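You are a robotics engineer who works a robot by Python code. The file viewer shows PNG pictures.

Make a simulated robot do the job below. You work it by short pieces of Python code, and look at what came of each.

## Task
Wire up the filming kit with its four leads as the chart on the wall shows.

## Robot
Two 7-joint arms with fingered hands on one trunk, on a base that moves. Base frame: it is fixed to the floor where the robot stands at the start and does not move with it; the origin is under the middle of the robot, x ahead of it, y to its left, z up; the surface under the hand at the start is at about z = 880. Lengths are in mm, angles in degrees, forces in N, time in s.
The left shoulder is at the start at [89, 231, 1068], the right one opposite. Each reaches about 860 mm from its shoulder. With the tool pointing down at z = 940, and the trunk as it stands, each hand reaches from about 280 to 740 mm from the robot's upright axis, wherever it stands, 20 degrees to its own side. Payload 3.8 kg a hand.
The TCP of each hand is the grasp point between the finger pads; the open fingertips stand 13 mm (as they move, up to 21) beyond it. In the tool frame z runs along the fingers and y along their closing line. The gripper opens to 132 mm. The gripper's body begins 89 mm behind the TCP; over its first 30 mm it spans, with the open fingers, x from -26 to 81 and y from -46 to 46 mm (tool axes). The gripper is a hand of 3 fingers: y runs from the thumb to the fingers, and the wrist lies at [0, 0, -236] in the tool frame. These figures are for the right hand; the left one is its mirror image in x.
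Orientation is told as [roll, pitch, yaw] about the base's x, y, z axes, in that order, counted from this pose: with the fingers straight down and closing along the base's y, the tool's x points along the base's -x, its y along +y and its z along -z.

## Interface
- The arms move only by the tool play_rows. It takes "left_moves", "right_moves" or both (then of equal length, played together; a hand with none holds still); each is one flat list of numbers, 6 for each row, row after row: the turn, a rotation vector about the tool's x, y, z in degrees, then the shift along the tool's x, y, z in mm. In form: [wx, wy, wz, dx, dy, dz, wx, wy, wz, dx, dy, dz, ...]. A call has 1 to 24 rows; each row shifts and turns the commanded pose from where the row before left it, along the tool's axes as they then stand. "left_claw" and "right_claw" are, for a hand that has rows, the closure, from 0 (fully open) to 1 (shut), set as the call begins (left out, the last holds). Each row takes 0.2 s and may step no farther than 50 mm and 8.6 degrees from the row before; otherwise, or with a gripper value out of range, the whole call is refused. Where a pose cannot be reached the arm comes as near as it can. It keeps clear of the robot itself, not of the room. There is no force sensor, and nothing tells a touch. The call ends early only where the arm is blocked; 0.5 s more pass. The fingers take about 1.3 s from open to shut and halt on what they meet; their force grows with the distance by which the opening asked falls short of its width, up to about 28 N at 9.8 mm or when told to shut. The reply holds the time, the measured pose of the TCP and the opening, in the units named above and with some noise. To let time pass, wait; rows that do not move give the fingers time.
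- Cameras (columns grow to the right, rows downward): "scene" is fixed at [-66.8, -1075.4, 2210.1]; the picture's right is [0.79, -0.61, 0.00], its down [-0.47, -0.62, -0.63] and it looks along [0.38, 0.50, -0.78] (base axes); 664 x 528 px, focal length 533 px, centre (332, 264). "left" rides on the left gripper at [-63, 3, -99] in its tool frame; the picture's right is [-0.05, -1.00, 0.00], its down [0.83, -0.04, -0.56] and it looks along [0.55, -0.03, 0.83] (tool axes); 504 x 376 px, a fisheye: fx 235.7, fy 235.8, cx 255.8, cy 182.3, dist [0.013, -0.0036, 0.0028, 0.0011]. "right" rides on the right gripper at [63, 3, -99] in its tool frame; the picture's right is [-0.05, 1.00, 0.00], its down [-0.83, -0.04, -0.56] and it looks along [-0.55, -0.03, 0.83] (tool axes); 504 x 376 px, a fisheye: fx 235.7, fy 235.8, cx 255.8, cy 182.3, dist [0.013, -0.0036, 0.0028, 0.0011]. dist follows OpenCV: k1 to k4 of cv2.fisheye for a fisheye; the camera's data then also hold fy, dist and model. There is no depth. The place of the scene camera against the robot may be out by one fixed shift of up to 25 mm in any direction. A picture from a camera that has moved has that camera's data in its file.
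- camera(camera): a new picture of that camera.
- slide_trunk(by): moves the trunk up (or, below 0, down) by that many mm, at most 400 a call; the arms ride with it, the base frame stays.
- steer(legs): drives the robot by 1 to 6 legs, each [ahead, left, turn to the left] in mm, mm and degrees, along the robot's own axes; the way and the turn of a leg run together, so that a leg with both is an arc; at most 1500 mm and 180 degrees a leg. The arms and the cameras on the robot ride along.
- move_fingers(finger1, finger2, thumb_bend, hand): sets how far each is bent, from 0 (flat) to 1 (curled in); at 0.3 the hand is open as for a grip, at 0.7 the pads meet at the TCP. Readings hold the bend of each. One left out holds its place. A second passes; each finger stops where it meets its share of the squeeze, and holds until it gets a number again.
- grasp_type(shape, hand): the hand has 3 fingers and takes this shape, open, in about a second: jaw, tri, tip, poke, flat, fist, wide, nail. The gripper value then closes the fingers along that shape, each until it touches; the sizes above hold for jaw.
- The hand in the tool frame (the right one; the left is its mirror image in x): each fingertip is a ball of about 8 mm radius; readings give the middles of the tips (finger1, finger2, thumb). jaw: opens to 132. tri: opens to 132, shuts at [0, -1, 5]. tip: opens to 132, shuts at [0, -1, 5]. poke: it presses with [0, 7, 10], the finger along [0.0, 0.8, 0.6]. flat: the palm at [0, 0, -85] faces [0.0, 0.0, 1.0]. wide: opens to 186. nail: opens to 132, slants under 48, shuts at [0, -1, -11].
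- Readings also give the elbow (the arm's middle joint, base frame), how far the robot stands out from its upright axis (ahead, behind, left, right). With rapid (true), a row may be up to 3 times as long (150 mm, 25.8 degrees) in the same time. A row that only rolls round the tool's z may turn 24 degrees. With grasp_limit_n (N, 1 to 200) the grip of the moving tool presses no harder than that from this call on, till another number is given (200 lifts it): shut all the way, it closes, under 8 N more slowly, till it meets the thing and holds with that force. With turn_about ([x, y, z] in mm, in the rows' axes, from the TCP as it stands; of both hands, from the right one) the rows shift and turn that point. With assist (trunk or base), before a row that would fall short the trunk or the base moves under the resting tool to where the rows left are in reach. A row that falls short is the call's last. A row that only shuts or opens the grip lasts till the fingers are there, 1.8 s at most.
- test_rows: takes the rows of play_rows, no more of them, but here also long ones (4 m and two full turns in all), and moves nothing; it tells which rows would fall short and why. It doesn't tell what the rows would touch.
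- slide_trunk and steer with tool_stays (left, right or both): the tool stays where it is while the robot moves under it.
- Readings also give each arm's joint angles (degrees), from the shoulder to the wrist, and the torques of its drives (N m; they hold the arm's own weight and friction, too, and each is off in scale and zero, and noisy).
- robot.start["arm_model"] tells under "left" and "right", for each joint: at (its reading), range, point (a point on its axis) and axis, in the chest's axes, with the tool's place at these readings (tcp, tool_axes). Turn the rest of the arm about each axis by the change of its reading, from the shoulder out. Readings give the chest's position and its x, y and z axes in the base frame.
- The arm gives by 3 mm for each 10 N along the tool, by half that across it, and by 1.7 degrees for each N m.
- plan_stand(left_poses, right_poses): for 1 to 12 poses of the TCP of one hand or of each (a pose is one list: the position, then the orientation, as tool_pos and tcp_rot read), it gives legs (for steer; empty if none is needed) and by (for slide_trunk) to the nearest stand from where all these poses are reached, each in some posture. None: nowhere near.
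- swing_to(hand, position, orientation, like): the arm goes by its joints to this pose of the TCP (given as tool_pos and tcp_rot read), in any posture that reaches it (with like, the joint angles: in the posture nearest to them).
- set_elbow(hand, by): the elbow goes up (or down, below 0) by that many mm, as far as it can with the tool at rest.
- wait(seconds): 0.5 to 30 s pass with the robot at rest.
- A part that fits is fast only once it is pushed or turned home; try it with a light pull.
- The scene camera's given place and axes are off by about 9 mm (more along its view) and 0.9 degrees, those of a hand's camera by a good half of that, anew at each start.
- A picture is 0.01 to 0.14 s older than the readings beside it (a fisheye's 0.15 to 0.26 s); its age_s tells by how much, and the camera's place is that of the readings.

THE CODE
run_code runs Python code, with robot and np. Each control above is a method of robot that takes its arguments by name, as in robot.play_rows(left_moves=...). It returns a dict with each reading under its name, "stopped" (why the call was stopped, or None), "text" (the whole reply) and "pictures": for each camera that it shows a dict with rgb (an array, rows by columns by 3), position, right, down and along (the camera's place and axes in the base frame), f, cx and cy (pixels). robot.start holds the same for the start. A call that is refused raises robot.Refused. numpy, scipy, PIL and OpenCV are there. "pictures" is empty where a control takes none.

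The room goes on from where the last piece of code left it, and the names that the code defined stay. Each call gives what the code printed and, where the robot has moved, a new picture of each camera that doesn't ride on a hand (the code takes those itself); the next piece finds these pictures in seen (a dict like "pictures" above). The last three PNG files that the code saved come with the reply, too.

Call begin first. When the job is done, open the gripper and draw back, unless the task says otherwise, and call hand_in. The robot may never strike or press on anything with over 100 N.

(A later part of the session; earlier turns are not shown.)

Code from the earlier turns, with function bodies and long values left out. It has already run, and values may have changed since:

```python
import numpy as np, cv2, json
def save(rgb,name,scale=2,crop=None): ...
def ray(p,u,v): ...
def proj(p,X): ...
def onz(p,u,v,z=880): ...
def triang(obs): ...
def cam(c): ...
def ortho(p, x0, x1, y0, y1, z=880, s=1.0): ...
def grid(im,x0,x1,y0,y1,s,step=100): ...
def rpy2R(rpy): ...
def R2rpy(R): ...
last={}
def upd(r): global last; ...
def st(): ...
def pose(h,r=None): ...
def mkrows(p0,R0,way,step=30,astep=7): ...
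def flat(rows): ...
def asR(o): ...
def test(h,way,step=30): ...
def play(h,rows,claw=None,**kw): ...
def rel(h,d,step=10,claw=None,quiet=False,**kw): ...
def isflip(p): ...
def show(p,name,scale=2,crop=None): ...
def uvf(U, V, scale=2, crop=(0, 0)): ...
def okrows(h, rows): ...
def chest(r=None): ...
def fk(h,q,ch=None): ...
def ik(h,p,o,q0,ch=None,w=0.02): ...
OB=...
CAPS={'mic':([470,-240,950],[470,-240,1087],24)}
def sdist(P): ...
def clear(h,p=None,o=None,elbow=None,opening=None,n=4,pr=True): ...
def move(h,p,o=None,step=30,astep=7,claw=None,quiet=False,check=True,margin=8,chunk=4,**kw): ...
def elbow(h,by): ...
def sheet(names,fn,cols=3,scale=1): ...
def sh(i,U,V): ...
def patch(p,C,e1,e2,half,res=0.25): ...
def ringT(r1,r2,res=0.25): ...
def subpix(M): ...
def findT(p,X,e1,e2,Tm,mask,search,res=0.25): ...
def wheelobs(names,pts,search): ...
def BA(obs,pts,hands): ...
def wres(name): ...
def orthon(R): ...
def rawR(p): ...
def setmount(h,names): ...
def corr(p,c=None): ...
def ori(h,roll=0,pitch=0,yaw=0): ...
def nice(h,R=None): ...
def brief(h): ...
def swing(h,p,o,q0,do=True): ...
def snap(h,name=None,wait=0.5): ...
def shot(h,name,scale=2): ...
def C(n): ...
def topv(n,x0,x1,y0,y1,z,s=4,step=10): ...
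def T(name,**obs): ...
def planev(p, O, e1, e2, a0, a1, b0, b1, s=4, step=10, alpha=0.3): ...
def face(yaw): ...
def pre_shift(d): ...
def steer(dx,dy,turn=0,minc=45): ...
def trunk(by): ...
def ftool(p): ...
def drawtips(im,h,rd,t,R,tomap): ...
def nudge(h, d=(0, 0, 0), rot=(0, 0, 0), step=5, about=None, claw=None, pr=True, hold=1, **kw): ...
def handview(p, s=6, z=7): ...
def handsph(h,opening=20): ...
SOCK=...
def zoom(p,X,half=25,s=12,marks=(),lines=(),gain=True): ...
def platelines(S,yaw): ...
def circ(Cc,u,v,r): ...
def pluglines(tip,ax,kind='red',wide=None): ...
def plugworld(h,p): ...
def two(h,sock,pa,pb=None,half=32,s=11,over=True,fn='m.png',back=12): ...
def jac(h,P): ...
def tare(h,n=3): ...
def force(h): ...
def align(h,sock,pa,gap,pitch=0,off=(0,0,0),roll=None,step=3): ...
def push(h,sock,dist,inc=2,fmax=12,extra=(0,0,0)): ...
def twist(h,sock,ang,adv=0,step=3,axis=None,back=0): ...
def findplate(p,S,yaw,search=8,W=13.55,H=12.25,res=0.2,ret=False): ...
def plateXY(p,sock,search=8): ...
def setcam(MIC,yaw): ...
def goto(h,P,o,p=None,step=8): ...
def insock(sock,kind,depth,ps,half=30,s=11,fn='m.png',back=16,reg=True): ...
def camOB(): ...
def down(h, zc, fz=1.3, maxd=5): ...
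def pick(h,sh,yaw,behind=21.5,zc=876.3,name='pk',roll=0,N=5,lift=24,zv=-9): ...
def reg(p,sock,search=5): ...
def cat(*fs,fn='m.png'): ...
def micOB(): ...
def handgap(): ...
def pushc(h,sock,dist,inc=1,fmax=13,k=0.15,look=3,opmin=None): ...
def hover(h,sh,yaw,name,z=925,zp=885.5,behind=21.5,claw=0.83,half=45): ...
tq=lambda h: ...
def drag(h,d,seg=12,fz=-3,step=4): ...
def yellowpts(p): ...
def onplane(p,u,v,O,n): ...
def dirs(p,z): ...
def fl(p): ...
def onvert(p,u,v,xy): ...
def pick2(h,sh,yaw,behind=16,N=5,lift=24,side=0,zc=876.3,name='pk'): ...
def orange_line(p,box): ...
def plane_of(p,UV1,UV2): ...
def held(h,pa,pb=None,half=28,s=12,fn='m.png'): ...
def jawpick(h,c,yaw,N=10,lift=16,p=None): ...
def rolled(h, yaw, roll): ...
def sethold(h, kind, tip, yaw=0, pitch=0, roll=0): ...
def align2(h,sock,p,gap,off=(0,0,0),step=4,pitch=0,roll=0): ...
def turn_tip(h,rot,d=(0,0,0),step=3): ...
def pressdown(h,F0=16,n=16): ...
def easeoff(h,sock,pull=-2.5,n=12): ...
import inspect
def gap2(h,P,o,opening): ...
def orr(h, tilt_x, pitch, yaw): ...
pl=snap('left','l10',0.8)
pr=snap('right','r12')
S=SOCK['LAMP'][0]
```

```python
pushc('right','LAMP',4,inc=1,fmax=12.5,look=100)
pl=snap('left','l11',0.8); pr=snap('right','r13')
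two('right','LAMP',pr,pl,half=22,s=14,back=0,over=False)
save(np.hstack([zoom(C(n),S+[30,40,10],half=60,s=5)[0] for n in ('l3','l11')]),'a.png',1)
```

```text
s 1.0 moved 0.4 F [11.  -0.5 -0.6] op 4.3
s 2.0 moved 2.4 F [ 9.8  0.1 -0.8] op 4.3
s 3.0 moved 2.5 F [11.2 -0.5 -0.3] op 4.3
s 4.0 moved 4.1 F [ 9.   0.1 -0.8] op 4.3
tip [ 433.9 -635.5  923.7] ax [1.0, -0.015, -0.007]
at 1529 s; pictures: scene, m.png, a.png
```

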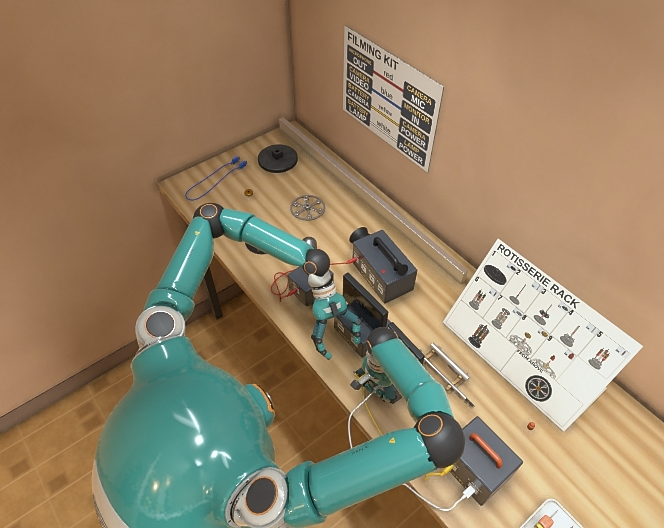

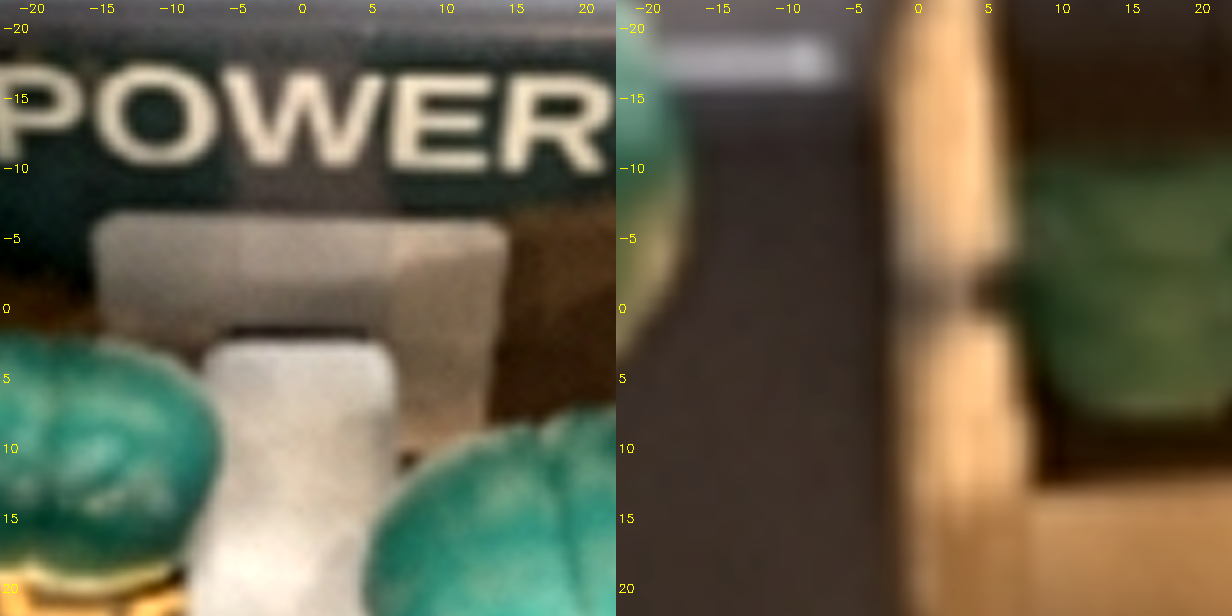

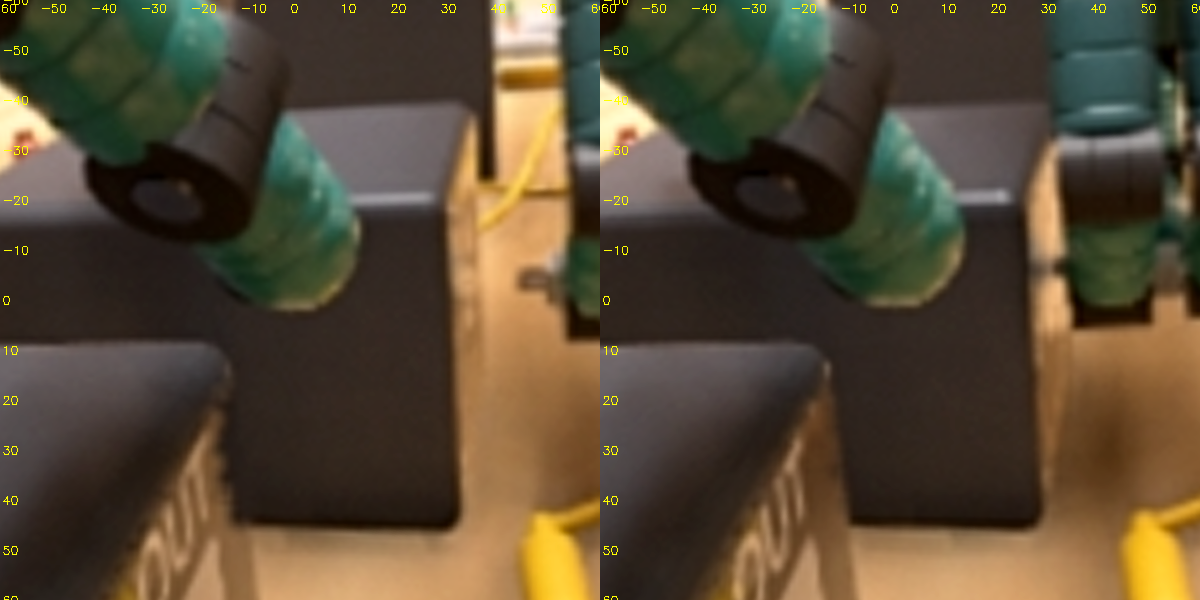

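```python
nudge('right',(-4,0,0),step=2,pr=False); print(force('right'))
c,hs,yw=OB['lampbase']; OB['lampbase']=([c[0]+3,c[1],c[2]],hs,yw)
c,hs,yw=OB['lamppanel']; OB['lamppanel']=([c[0]+6,c[1],c[2]],hs,yw)
SOCK['LAMP']=(np.array([430.5,-636.0,924.0]),-1.0)
move('left',(385,-470,1030),ori('left',0,-30,-90),step=20); handgap()
nudge('left',claw=1.0,grasp_limit_n=200,hold=6,pr=False)
move('left',(400,-460,1135),ori('left',0,-20,-70),step=25); handgap()
o1=orr('left',-20,10,-10)
move('left',(480,-500,1160),o1,step=25); handgap()
print(gap2('left',(495,-590,1140),o1,0))
pl=snap('left','l12',0.6); save(pl['rgb'][::-1,::-1].copy(),'a.png',2)
```

```text
[1.3 0.2 0.5]
left pos [385.2, -470.6, 1028.6] ori [  0.2 -30.1 -90.1] open 72.9 q [112.8, 73.3, -79.4, 117.3, 118.5, -59.0, -116.1] elb [249.0, -87.3, 1243.1] t 1531.9
 clear [(42, ('fing', 'screen')), (52, ('tip', 'screen')), (70, ('tip', 'monbase'))]
hand gap 106
left pos [400.7, -459.8, 1136.5] ori [ -0.1 -19.9 -69.9] open 0.0 q [130.1, 69.4, -78.7, 108.0, 120.8, -77.4, -91.6] elb [240.7, -120.0, 1307.1] t 1538.4
 clear [(99, ('fing', 'screen')), (103, ('tip', 'screen')), (133, ('tip', 'lamppanel'))]
hand gap 106
left pos [479.8, -501.0, 1158.6] ori [-19.6   6.3 -12.7] open 0.0 q [132.1, 45.7, -89.1, 62.8, 136.8, -94.0, -54.0] elb [296.8, -240.9, 1316.8] t 1540.7
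 clear [(84, ('fing', 'screen')), (85, ('tip', 'screen')), (95, ('fing', 'lamppanel'))]
hand gap 77
24.294104178814493
at 1541 s; pictures: scene, a.png
```

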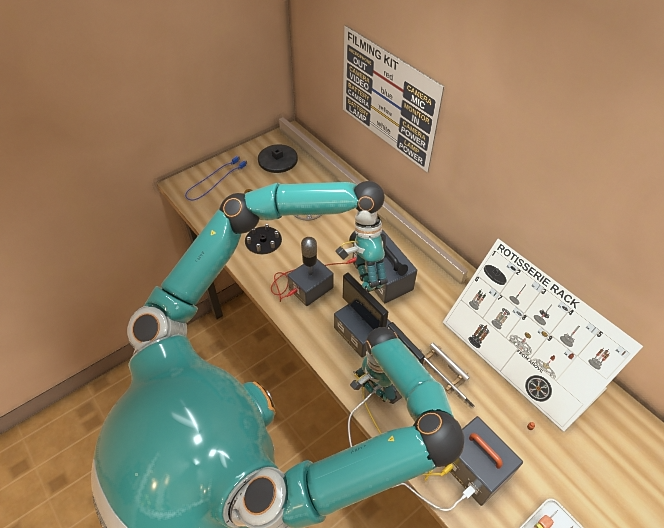

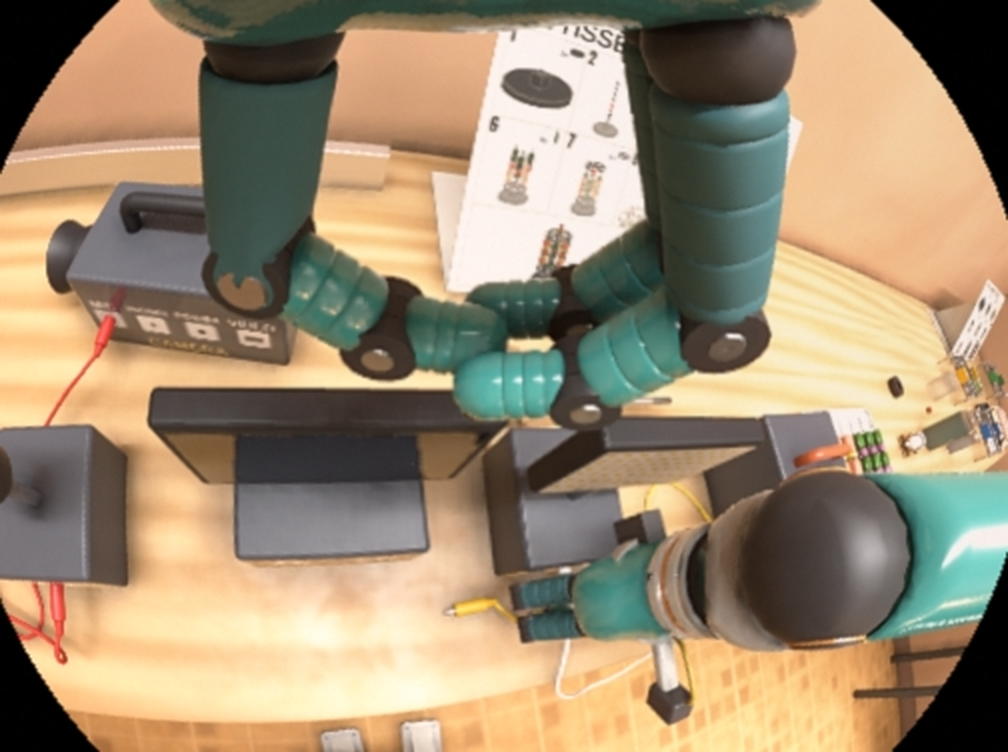

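```python
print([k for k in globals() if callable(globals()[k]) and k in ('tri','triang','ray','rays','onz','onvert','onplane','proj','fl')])
a=topv('l12',440,540,-720,-560,1095,6,10)
p2=C('l2'); 
b=zoom(p2,(485,-600,1060),half=60,s=5)[0]
save(a,'a.png',1); save(b,'b.png',1)
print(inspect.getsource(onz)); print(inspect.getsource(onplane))
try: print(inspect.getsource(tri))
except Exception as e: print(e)
```

```text
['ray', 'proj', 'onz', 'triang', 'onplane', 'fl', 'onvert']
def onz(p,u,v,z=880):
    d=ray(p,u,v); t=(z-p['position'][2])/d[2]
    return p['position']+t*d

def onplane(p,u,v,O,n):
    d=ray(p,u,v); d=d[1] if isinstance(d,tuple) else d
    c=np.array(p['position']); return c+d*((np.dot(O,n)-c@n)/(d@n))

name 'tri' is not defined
at 1541 s; pictures: a.png, b.png
```

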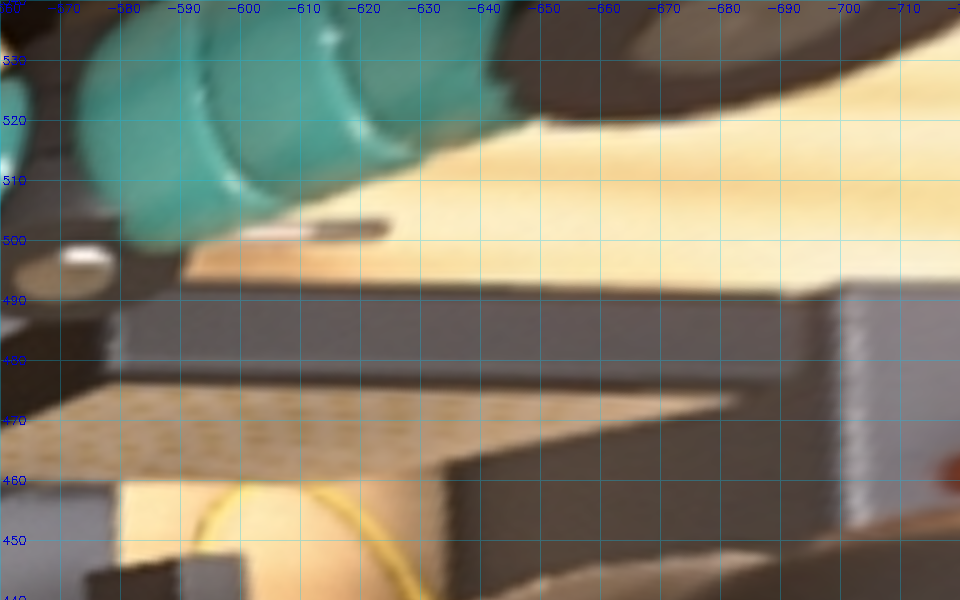

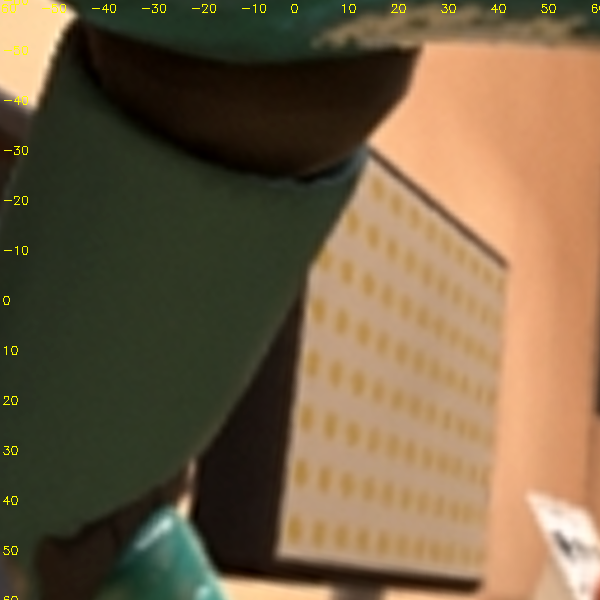

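```python
for y in (-605,-615,-625):
  for yaw in (-10,0,10):
    for pitch,tx in ((10,-20),(15,-20),(15,-10),(20,-15)):
        o=orr('left',tx,pitch,yaw); P=(484,y,1092)
        ok=test('left',[((P[0],P[1],1120),o),(P,o)])[:21]
        print(y,yaw,pitch,tx,round(gap2('left',P,o,0)),ok)
```

```text
-605 -10 10 -20 9 every row is in reach
-605 -10 15 -20 13 every row is in reach
-605 -10 15 -10 14 every row is in reach
-605 -10 20 -15 17 every row is in reach
-605 0 10 -20 17 every row is in reach
-605 0 15 -20 20 every row is in reach
-605 0 15 -10 21 every row is in reach
-605 0 20 -15 23 every row is in reach
-605 10 10 -20 24 every row is in reach
-605 10 15 -20 26 every row is in reach
-605 10 15 -10 28 every row is in reach
-605 10 20 -15 28 every row is in reach
-615 -10 10 -20 10 every row is in reach
-615 -10 15 -20 14 every row is in reach
-615 -10 15 -10 16 every row is in reach
-615 -10 20 -15 18 left hand would fall 
-615 0 10 -20 18 every row is in reach
-615 0 15 -20 20 every row is in reach
-615 0 15 -10 23 every row is in reach
-615 0 20 -15 24 every row is in reach
-615 10 10 -20 24 every row is in reach
-615 10 15 -20 26 every row is in reach
-615 10 15 -10 26 every row is in reach
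-615 10 20 -15 29 every row is in reach
-625 -10 10 -20 12 every row is in reach
-625 -10 15 -20 16 every row is in reach
-625 -10 15 -10 19 every row is in reach
-625 -10 20 -15 20 left hand would fall 
-625 0 10 -20 20 every row is in reach
-625 0 15 -20 22 every row is in reach
-625 0 15 -10 23 every row is in reach
-625 0 20 -15 25 left hand would fall 
-625 10 10 -20 20 every row is in reach
-625 10 15 -20 27 every row is in reach
-625 10 15 -10 23 every row is in reach
-625 10 20 -15 29 every row is in reach
at 1545 s; pictures: scene
```

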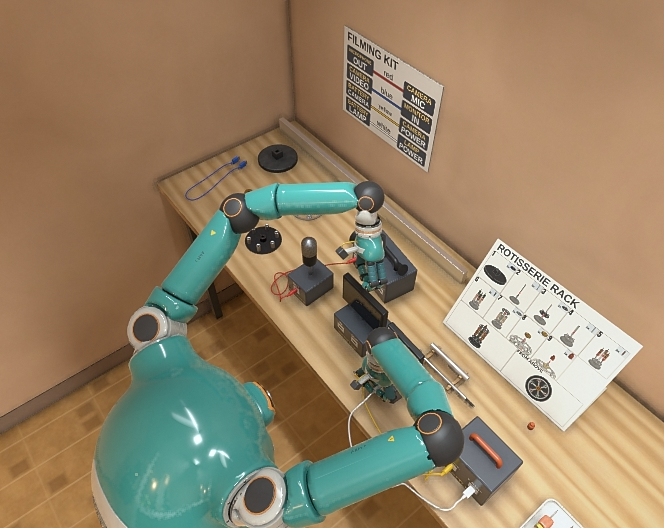

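```python
o1=orr('left',-13,11,10)
move('left',(486,-560,1140),o1,step=20); handgap()
move('left',(484,-620,1115),o1,step=12); handgap()
pl=snap('left','l13',0.6); save(pl['rgb'][::-1,::-1].copy(),'a.png',2)
save(topv('l13',440,540,-720,-560,1095,6,10),'b.png',1)
print(last['left_fingertips'], force('right'))
```

```text
left pos [486.4, -558.6, 1139.4] ori [-13.1  12.8   7.3] open 0.0 q [132.9, 34.0, -89.8, 52.8, 135.6, -95.2, -32.3] elb [310.9, -303.6, 1303.0] t 1547.9
 clear [(49, ('tip', 'lamppanel')), (57, ('fing', 'lamppanel')), (68, ('tip', 'screen'))]
hand gap 36
left pos [483.1, -620.3, 1114.7] ori [-13.3  12.7   7.2] open 0.0 q [134.7, 25.6, -88.9, 46.9, 135.0, -93.7, -29.7] elb [315.4, -355.2, 1282.3] t 1549.6
 clear [(21, ('tip', 'lamppanel')), (22, ('fing', 'lamppanel')), (63, ('fing', 'screen'))]
hand gap 18
[[-11.8, 1.2, -11.1], [12.3, 1.7, -13.3], [-0.3, -4.7, -14.1]] [3.3 0.2 1.1]
at 1550 s; pictures: scene, a.png, b.png
```

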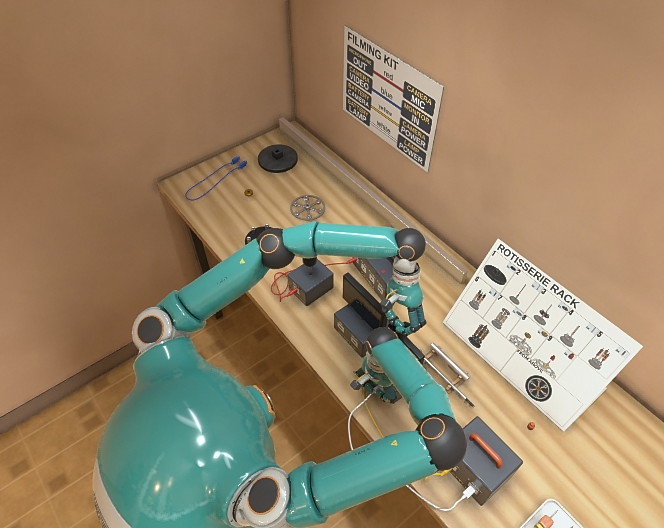

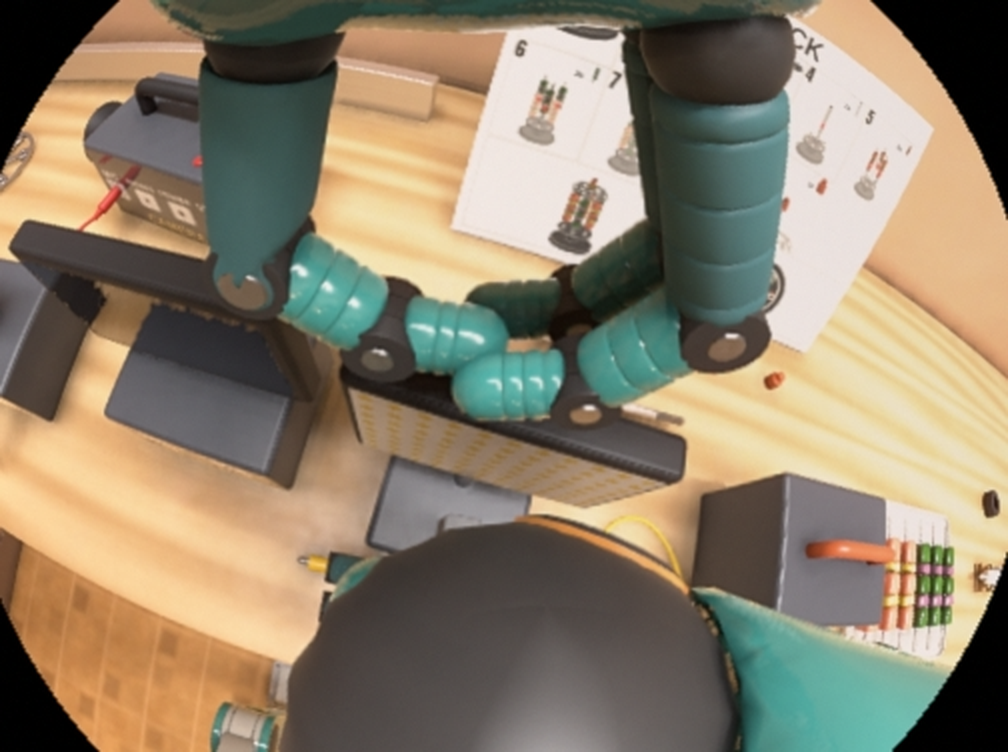

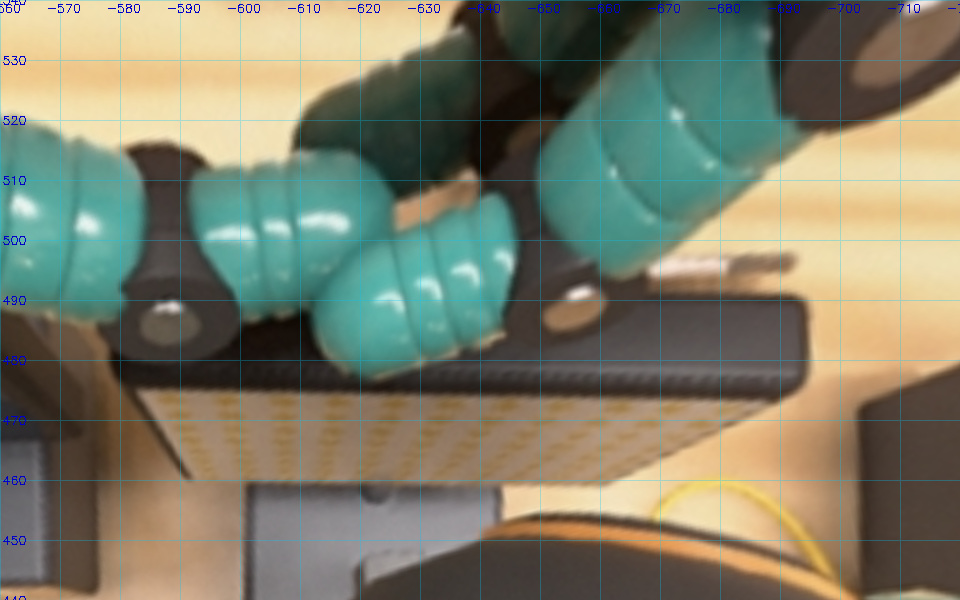

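```python
nudge('left',(-0.5,0,-12),step=4,pr=False)
pressdown('left',14); handgap()
print('right F',force('right'))
pl=snap('left','l14',0.6); pr=snap('right','r14')
save(pl['rgb'][::-1,::-1].copy(),'a.png',2)
two('right','LAMP',pr,None,half=22,s=14,back=0,over=False)
```

```text
press [482.1, -621.0, 1092.1] [ -0.3  -1.4 -14.7]
hand gap 18
right F [1.9 0.1 0.6]
tip [ 433.7 -634.8  924. ] ax [1.0, -0.016, -0.005]
at 1563 s; pictures: scene, a.png, m.png
```

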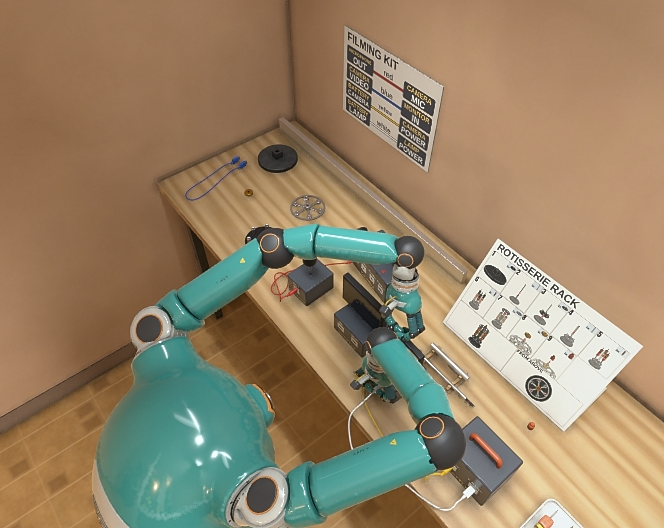

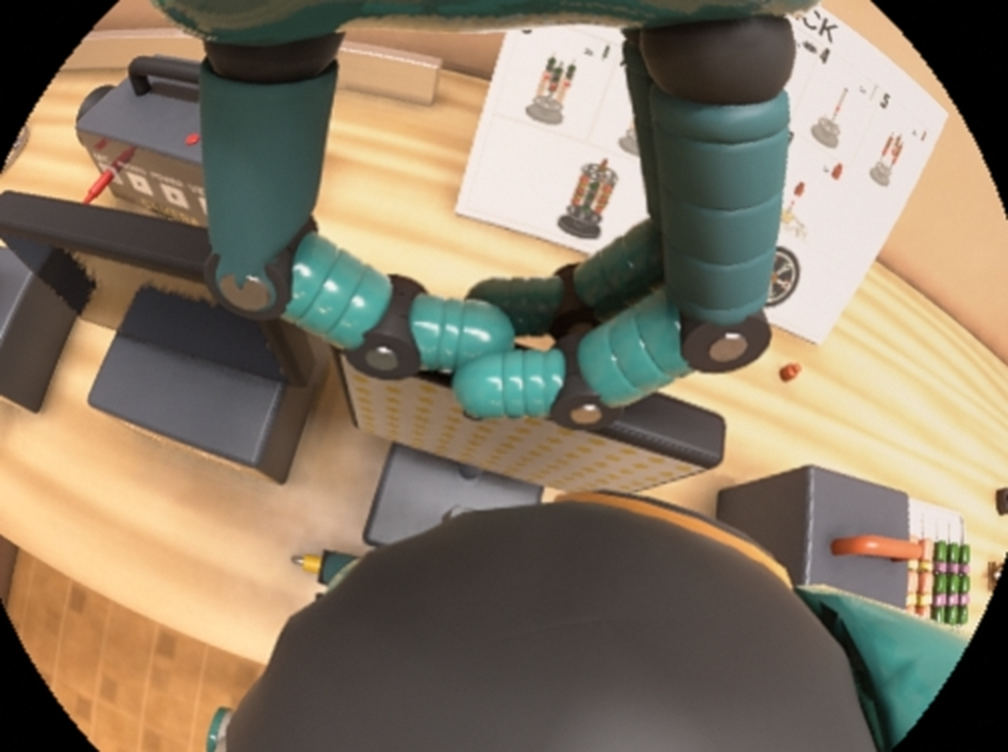

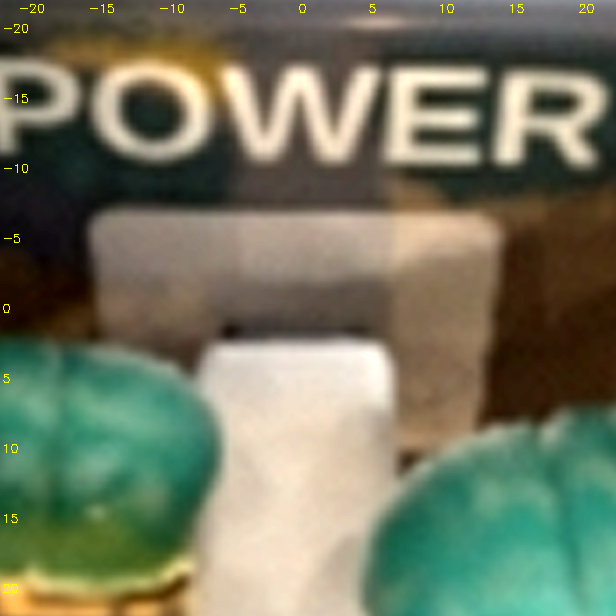

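```python
nudge('right',claw=1.0,grasp_limit_n=23,hold=2,pr=False)
pushc('right','LAMP',14,inc=1.4,fmax=16,look=100)
print('left F',force('left'))
pr=snap('right','r15',0.6)
two('right','LAMP',pr,C('r14'),half=22,s=14,back=0,over=False)
```

```text
s 1.4 moved 0.0 F [ 4.  -0.4  1.1] op 3.3
s 2.8 moved 0.1 F [7.  0.1 1.9] op 3.3
s 4.2 moved 0.2 F [9.9 0.6 2. ] op 3.4
s 5.6 moved 2.5 F [11.3 -0.1  1.3] op 3.1
s 7.0 moved 4.7 F [ 9.2  1.2 -1.7] op 3.1
s 8.4 moved 5.2 F [10.2 -0.5  0.8] op 3.1
s 9.8 moved 5.0 F [13.8 -0.3  0.9] op 3.2
s 11.2 moved 5.2 F [15.7 -1.   0.9] op 3.2
s 12.6 moved 5.5 F [18.3 -0.9  1.5] op 3.2
left F [ -4.   -0.7 -12.8]
tip [ 438.9 -636.5  924.1] ax [1.0, -0.013, -0.012]
at 1569 s; pictures: scene, m.png
```

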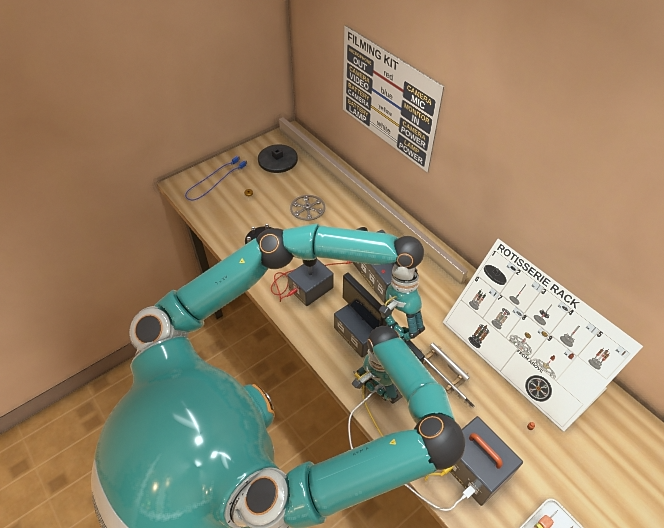

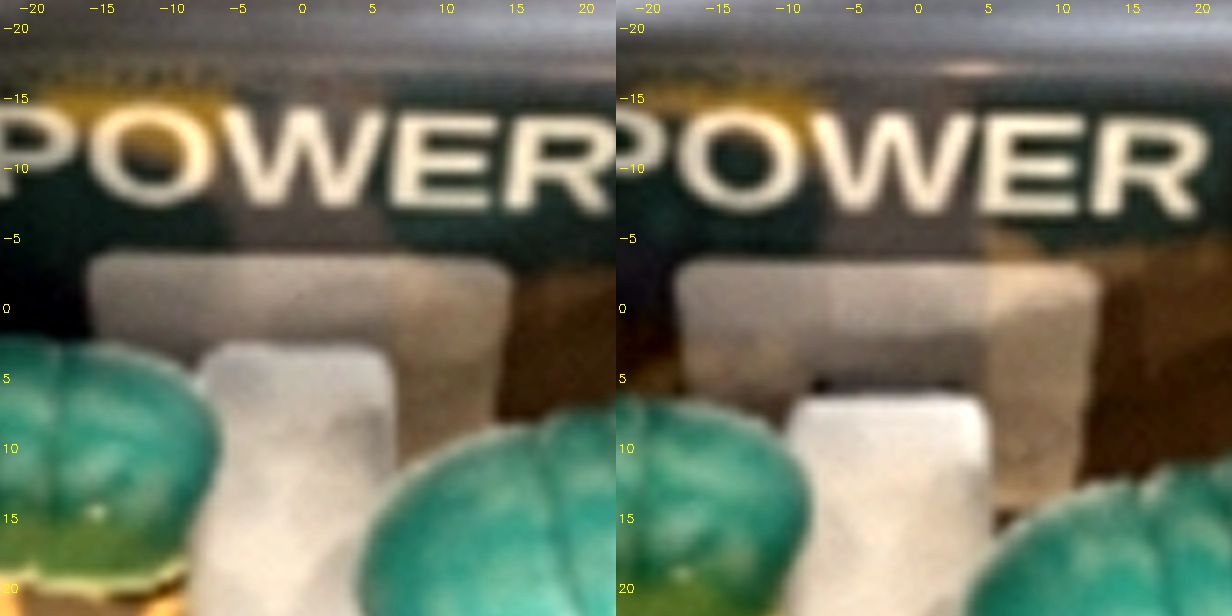

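```python
easeoff('right','LAMP',pull=-2.5,n=10)
pr1=snap('right','r16',0.6)
print(force('right'))
nudge('right',claw=0.8,grasp_limit_n=200,hold=6)
pr=snap('right','r17',0.6)
two('right','LAMP',pr1,pr,half=25,s=12,back=8,over=False)
```

```text
[411.4, -635.1, 917.1] [15.7 -0.8  1.4]
[411.4, -635.1, 916.9] [13.1 -1.1 -0. ]
[411.4, -635.1, 917.1] [ 8.6 -0.5 -0.1]
[411.3, -635.1, 917.1] [ 5.6 -1.2  0.1]
[411.3, -635.0, 917.1] [ 4.1 -0.1  0.2]
[411.1, -635.0, 917.1] [ 0.9 -0.7  0. ]
[410.8, -635.2, 917.0] [-2.3 -1.4  0.1]
[410.6, -635.3, 917.1] [-3.5 -0.2 -0.5]
[-2.9 -1.4  0.3]
right [409.4, -635.0, 916.1] [-0.1  0.4  3.7] op 27.0 tq [14.15, 2.95, 5.64, -1.35, 0.01, -0.04, 0.05] tips [[11.9, 22.4, -10.8], [-12.4, 21.7, -10.5], [-0.3, -21.5, -11.7]]
tip [ 438.2 -636.8  924.1] ax [1.0, -0.015, -0.004]
at 1578 s; pictures: scene, m.png
```

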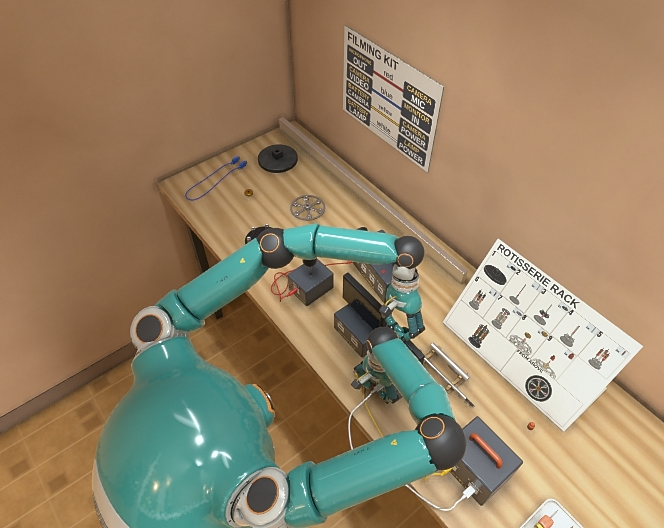

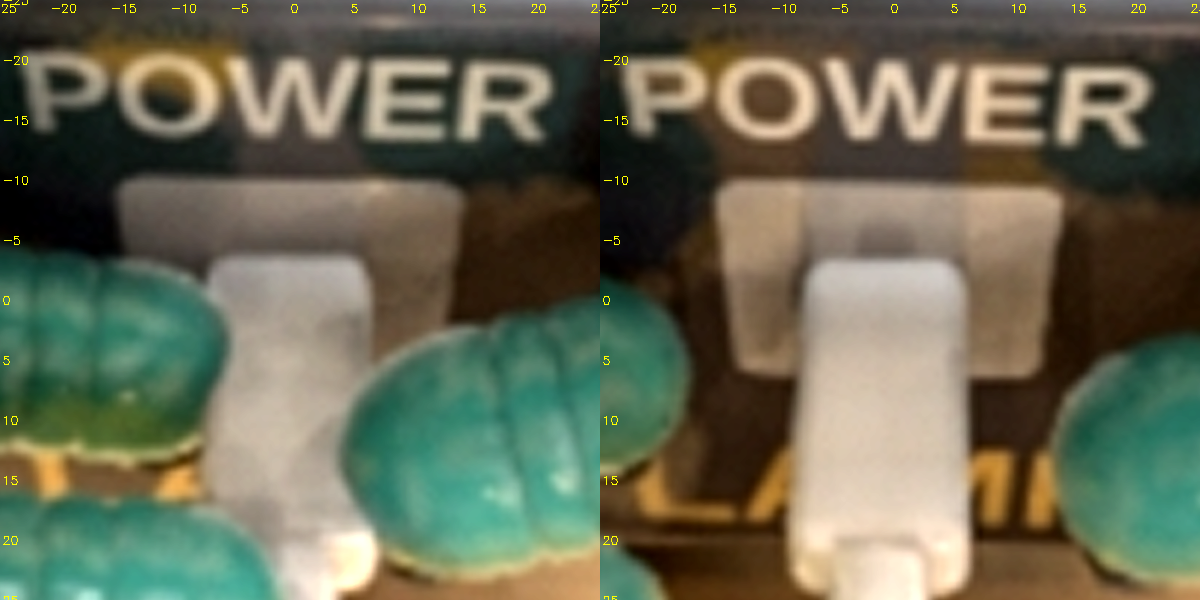

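```python
nudge('right',(-6,0,0),step=4,pr=False)
nudge('left',(2,5,30),step=6,pr=False)
nudge('right',(-15,0,40),step=8,pr=False)
move('left',(480,-500,1160),orr('left',-20,10,-10),step=20)
move('right',(370,-690,1010),ori('right',0,0,4),step=15)
move('left',(400,-460,1135),ori('left',0,-20,-70),step=25); handgap()
move('left',(385,-470,1030),ori('left',0,-30,-90),step=20); handgap()
nudge('left',claw=0.45,grasp_limit_n=200,hold=6,pr=False)
move('left',(402,-550,980),ori('left',0,-30,-100),step=15); handgap()
pl=snap('left','l15',0.6); pr=snap('right','r18')
save(pl['rgb'][::-1,::-1].copy(),'a.png',2)
SOCK['LAMP']=(np.array([431.0,-636.0,924.0]),-1.0)
insock('LAMP','usbc',6.5,[pr,pl],reg=[True,False])
```

```text
left pos [480.8, -499.0, 1158.6] ori [-19.9   5.9 -12.9] open 0.0 q [130.4, 46.3, -82.8, 63.2, 132.6, -96.4, -51.8] elb [304.5, -235.9, 1300.1] t 1585.6
 clear [(84, ('fing', 'screen')), (85, ('tip', 'screen')), (96, ('fing', 'lamppanel'))]
right pos [369.4, -688.7, 1009.9] ori [ 0.3 -0.2  4.1] open 27.0 q [131.3, 70.6, -97.8, 119.9, 113.1, -77.0, -22.9] elb [250.2, -958.3, 1302.2] t 1587.7
 clear [(54, ('hbox', 'lamppanel')), (72, ('body', 'lamppanel')), (77, ('tip', 'lamppanel'))]
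left pos [400.4, -461.3, 1134.7] ori [  0.2 -20.1 -70. ] open 0.0 q [125.1, 68.5, -69.3, 108.6, 117.6, -82.1, -88.2] elb [257.5, -117.1, 1284.6] t 1590.5
 clear [(98, ('fing', 'screen')), (102, ('tip', 'screen')), (131, ('tip', 'lamppanel'))]
hand gap 159
left pos [384.4, -470.7, 1031.2] ori [ -0.4 -29.8 -89.8] open 0.0 q [106.8, 72.2, -68.9, 117.4, 115.6, -64.9, -112.3] elb [254.5, -85.1, 1214.6] t 1592.3
 clear [(53, ('fing', 'screen')), (82, ('body', 'screen')), (85, ('tip', 'screen'))]
hand gap 138
left pos [400.9, -550.0, 979.5] ori [   0.1  -30.1 -100.4] open 71.3 q [105.3, 55.5, -72.4, 106.8, 111.0, -63.2, -119.8] elb [313.2, -155.4, 1180.7] t 1597.1
 clear [(16, ('fing', 'lamppanel')), (18, ('tip', 'lamppanel')), (24, ('fing', 'screen'))]
hand gap 87
LAMP shift [-1.  -2.1] score 2.4 [ 432.4 -634.3  924. ]
at 1598 s; pictures: scene, a.png, m.png
```

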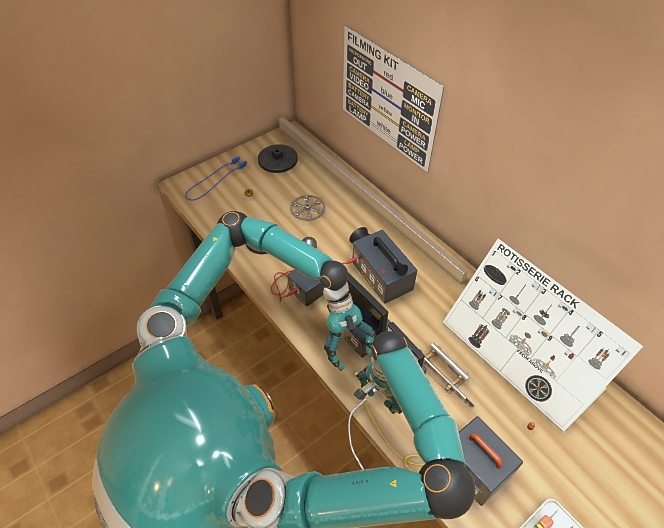

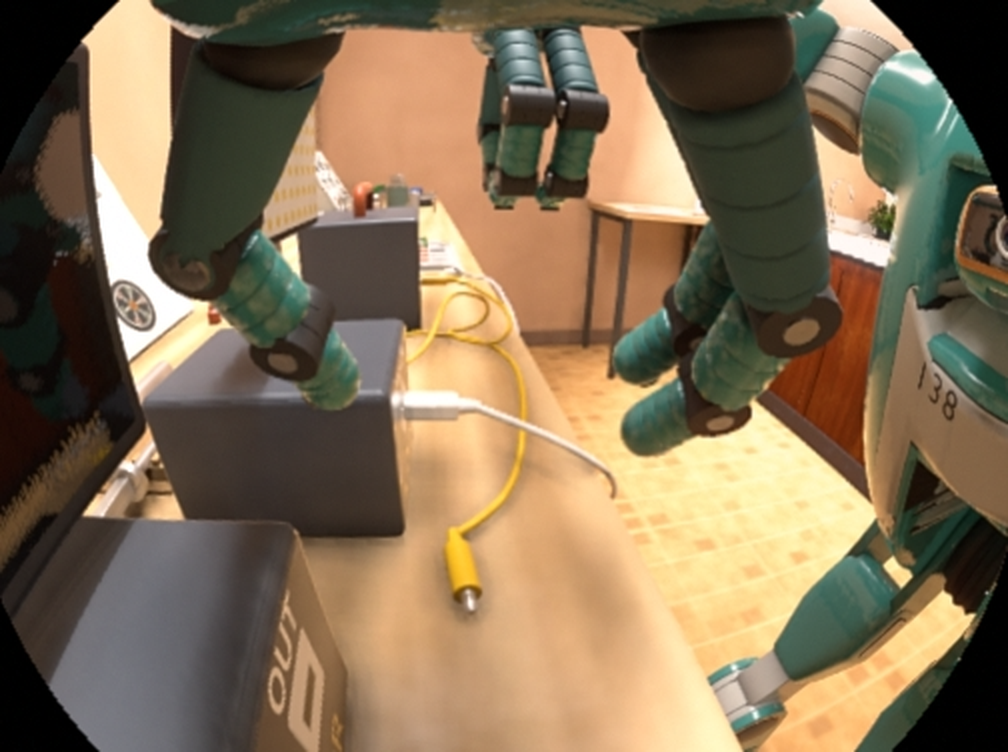

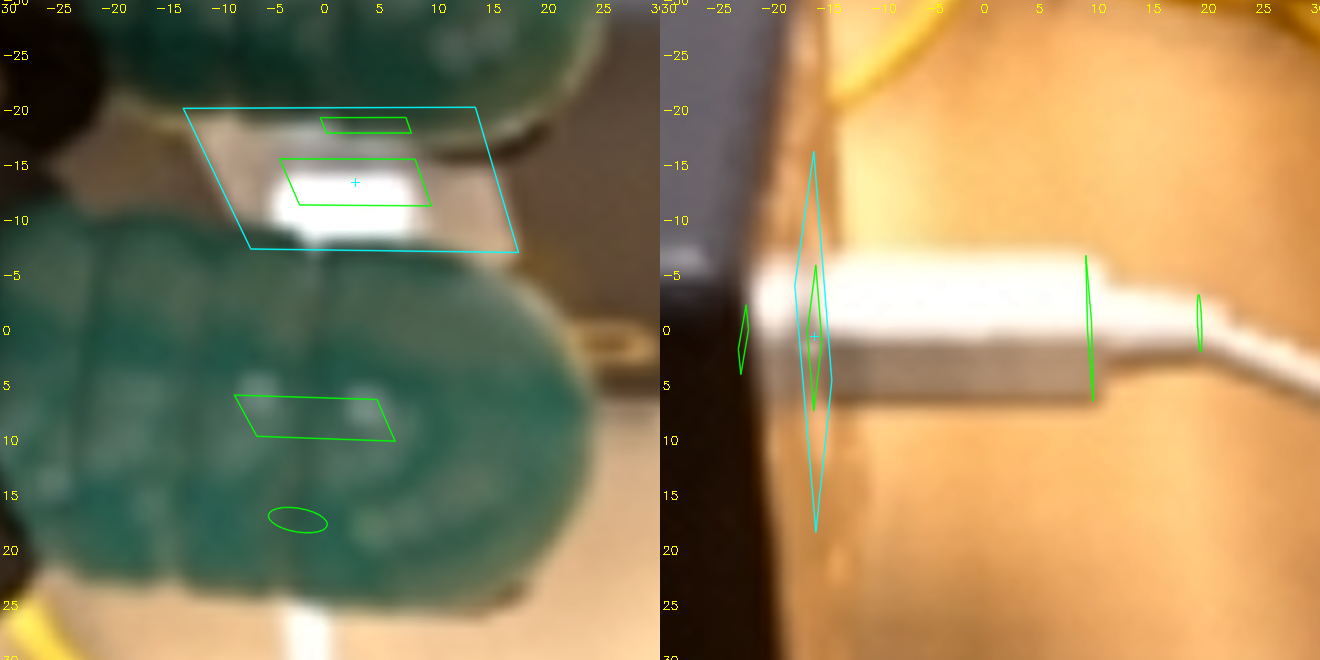

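```python
move('left',(370,-470,1030),ori('left',0,-30,-90),step=20)
move('left',(300,-300,1100),ori('left',0,-20,-50),step=30)
move('left',(280,-180,1130),ori('left',0,0,-20),step=30)
nudge('right',claw=0.45,grasp_limit_n=200,hold=5,pr=False)
move('right',(370,-560,1010),ori('right',0,-10,0),step=20)
move('right',(425,-432,965),ori('right',0,-35,0),step=20); handgap()
pr=snap('right','in1',0.6)
S,yaw=SOCK['IN']; X=plateXY(pr,'IN',6)
save(pr['rgb'][::-1,::-1].copy(),'a.png',2); save(zoom(pr,X,half=18,s=20)[0],'b.png',1); print(pr['position'])
```

```text
left pos [369.6, -469.9, 1032.2] ori [  0.1 -30.1 -90.1] open 71.3 q [106.5, 73.8, -67.9, 120.8, 115.2, -64.2, -110.5] elb [250.9, -78.1, 1214.4] t 1600.1
 clear [(58, ('fing', 'screen')), (69, ('tip', 'screen')), (79, ('tip', 'monbase'))]
left pos [300.5, -299.0, 1098.7] ori [ -0.1 -20.1 -49.9] open 71.3 q [113.2, 107.5, -60.8, 135.7, 122.2, -79.7, -81.6] elb [73.5, -2.4, 1253.4] t 1602.3
 clear [(109, ('fing', 'mic')), (112, ('tip', 'mic')), (162, ('tip', 'micbase'))]
left pos [280.3, -182.0, 1131.0] ori [ -0.3   0.1 -20. ] open 71.3 q [112.8, 108.8, -58.8, 120.9, 123.6, -109.1, -64.6] elb [67.2, 1.0, 1255.7] t 1604.0
 clear [(177, ('tip', 'mic')), (184, ('fing', 'mic')), (200, ('hbox', 'mic'))]
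right pos [372.3, -560.6, 1010.7] ori [ -0.2 -10.    0.1] open 71.7 q [138.5, 49.2, -97.2, 116.1, 107.2, -71.0, 0.9] elb [291.6, -846.3, 1326.8] t 1609.3
 clear [(72, ('tip', 'lampbase')), (74, ('hbox', 'lamppanel')), (82, ('tip', 'monbase'))]
right pos [424.2, -432.0, 964.1] ori [  0.1 -35.2  -0.4] open 71.7 q [141.9, 21.2, -104.3, 104.4, 80.6, -67.6, 27.1] elb [301.1, -689.9, 1311.4] t 1611.9
 clear [(17, ('tip', 'monbase')), (35, ('fing', 'monbase')), (54, ('tip', 'screen'))]
hand gap 135
IN shift [-0.8  0.1] score 5.4 [ 453.7 -431.6  922.9]
[ 324.8 -428.7 1009.5]
at 1613 s; pictures: scene, a.png, b.png
```

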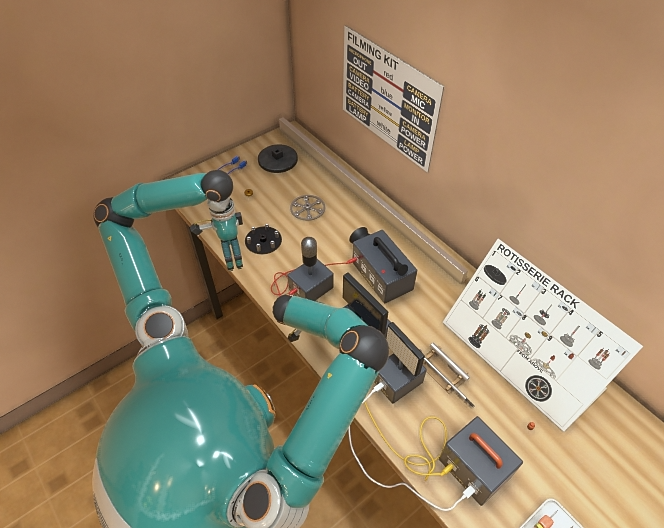

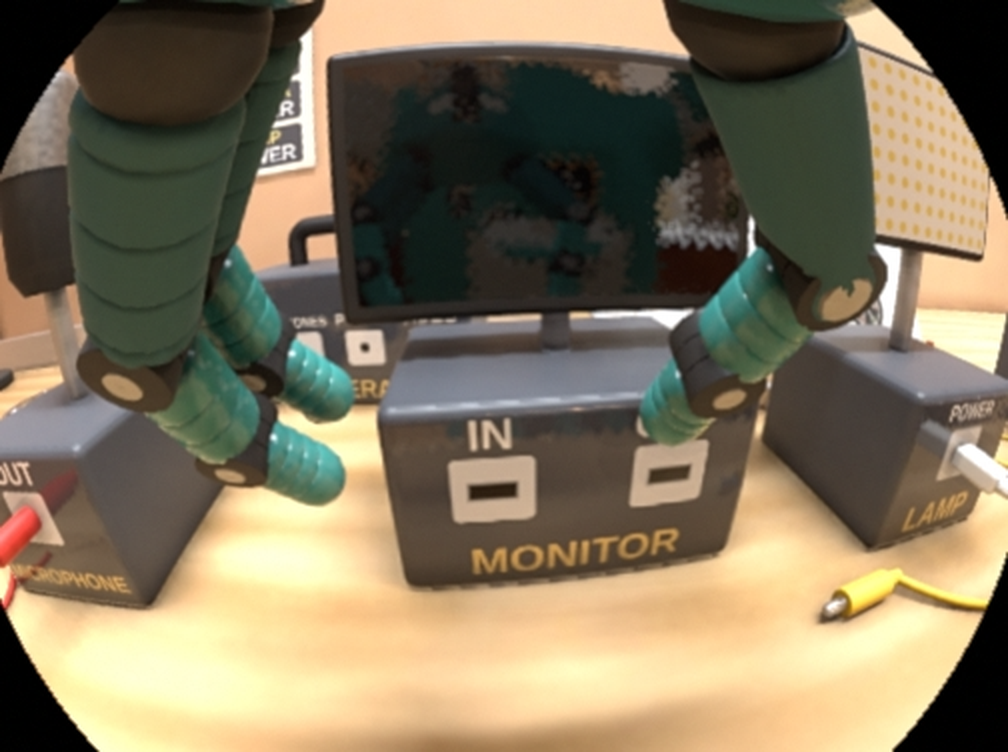

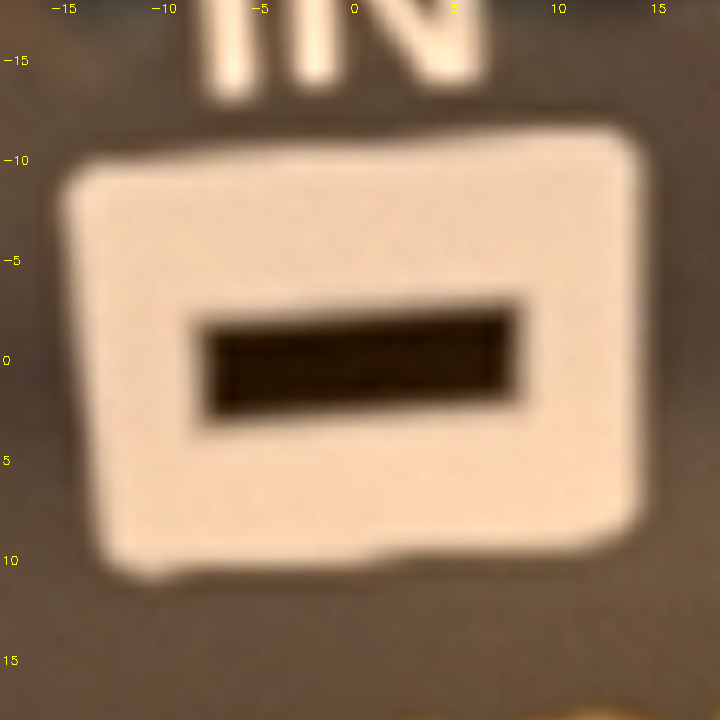

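```python
a=topv('l12',470,540,-560,-360,1074,5,10); b=topv('l13',470,540,-560,-360,1074,5,10)
save(np.vstack([a,b]),'a.png',1)
print(C('l12')['position'],C('l13')['position'])
print({k:v for k,v in OB.items()}); print(CAPS)
```

```text
[ 426.8 -459.6 1264.6] [ 433.8 -608.8 1228.7]
{'micbase': ([np.float64(481.0465897771188), np.float64(-244.01365938796513), 916], [55, 44.5, 36.5], 4.3), 'cam': ([np.float64(688.1353678995497), np.float64(-338.27168231640894), 928], [54, 92, 48], -5.9), 'camhandle': ([np.float64(691.1748198512746), np.float64(-342.90867830876823), 996], [10, 66, 22], -5.9), 'lens': ([700, -218, 926], [37, 27, 37], -6), 'monbase': ([507.5, -460, 916], [53.5, 64, 35], 0), 'screen': ([508, -460.5, 1023.5], [9, 80.5, 50.5], 0), 'lampbase': ([485, -637, 916], [54, 44, 36], -1), 'lamppanel': ([489, -640, 1045], [24, 62, 50], 0), 'battery': ([479, -923, 934], [55, 68, 54], 0.5), 'bathandle': ([478, -923, 1005], [9, 48, 22], 0.5), 'disc': ([470, 5, 900], [55, 55, 25], 0), 'blackbase': ([735, 315, 900], [78, 78, 25], 0), 'wallL': ([500, 540, 1200], [1500, 50, 1200], 0), 'wallB': ([990, -500, 1200], [50, 2000, 1200], 0), 'board': ([800, -800, 980], [90, 230, 130], 0), 'rail': ([870, 0, 905], [20, 520, 30], 0), 'finder': ([np.float64(685.9687479104017), np.float64(-412.7434605805449), 1003], [22, 22, 24], -5.9), 'tray': ([470, -1200, 890], [110, 120, 22], 0), 'shaft': ([595, -690, 892], [45, 130, 14], 0)}
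{'mic': ([np.float64(481.0465897771188), np.float64(-244.01365938796513), 950], [np.float64(481.0465897771188), np.float64(-244.01365938796513), 1087], 24)}
at 1613 s; pictures: a.png
```

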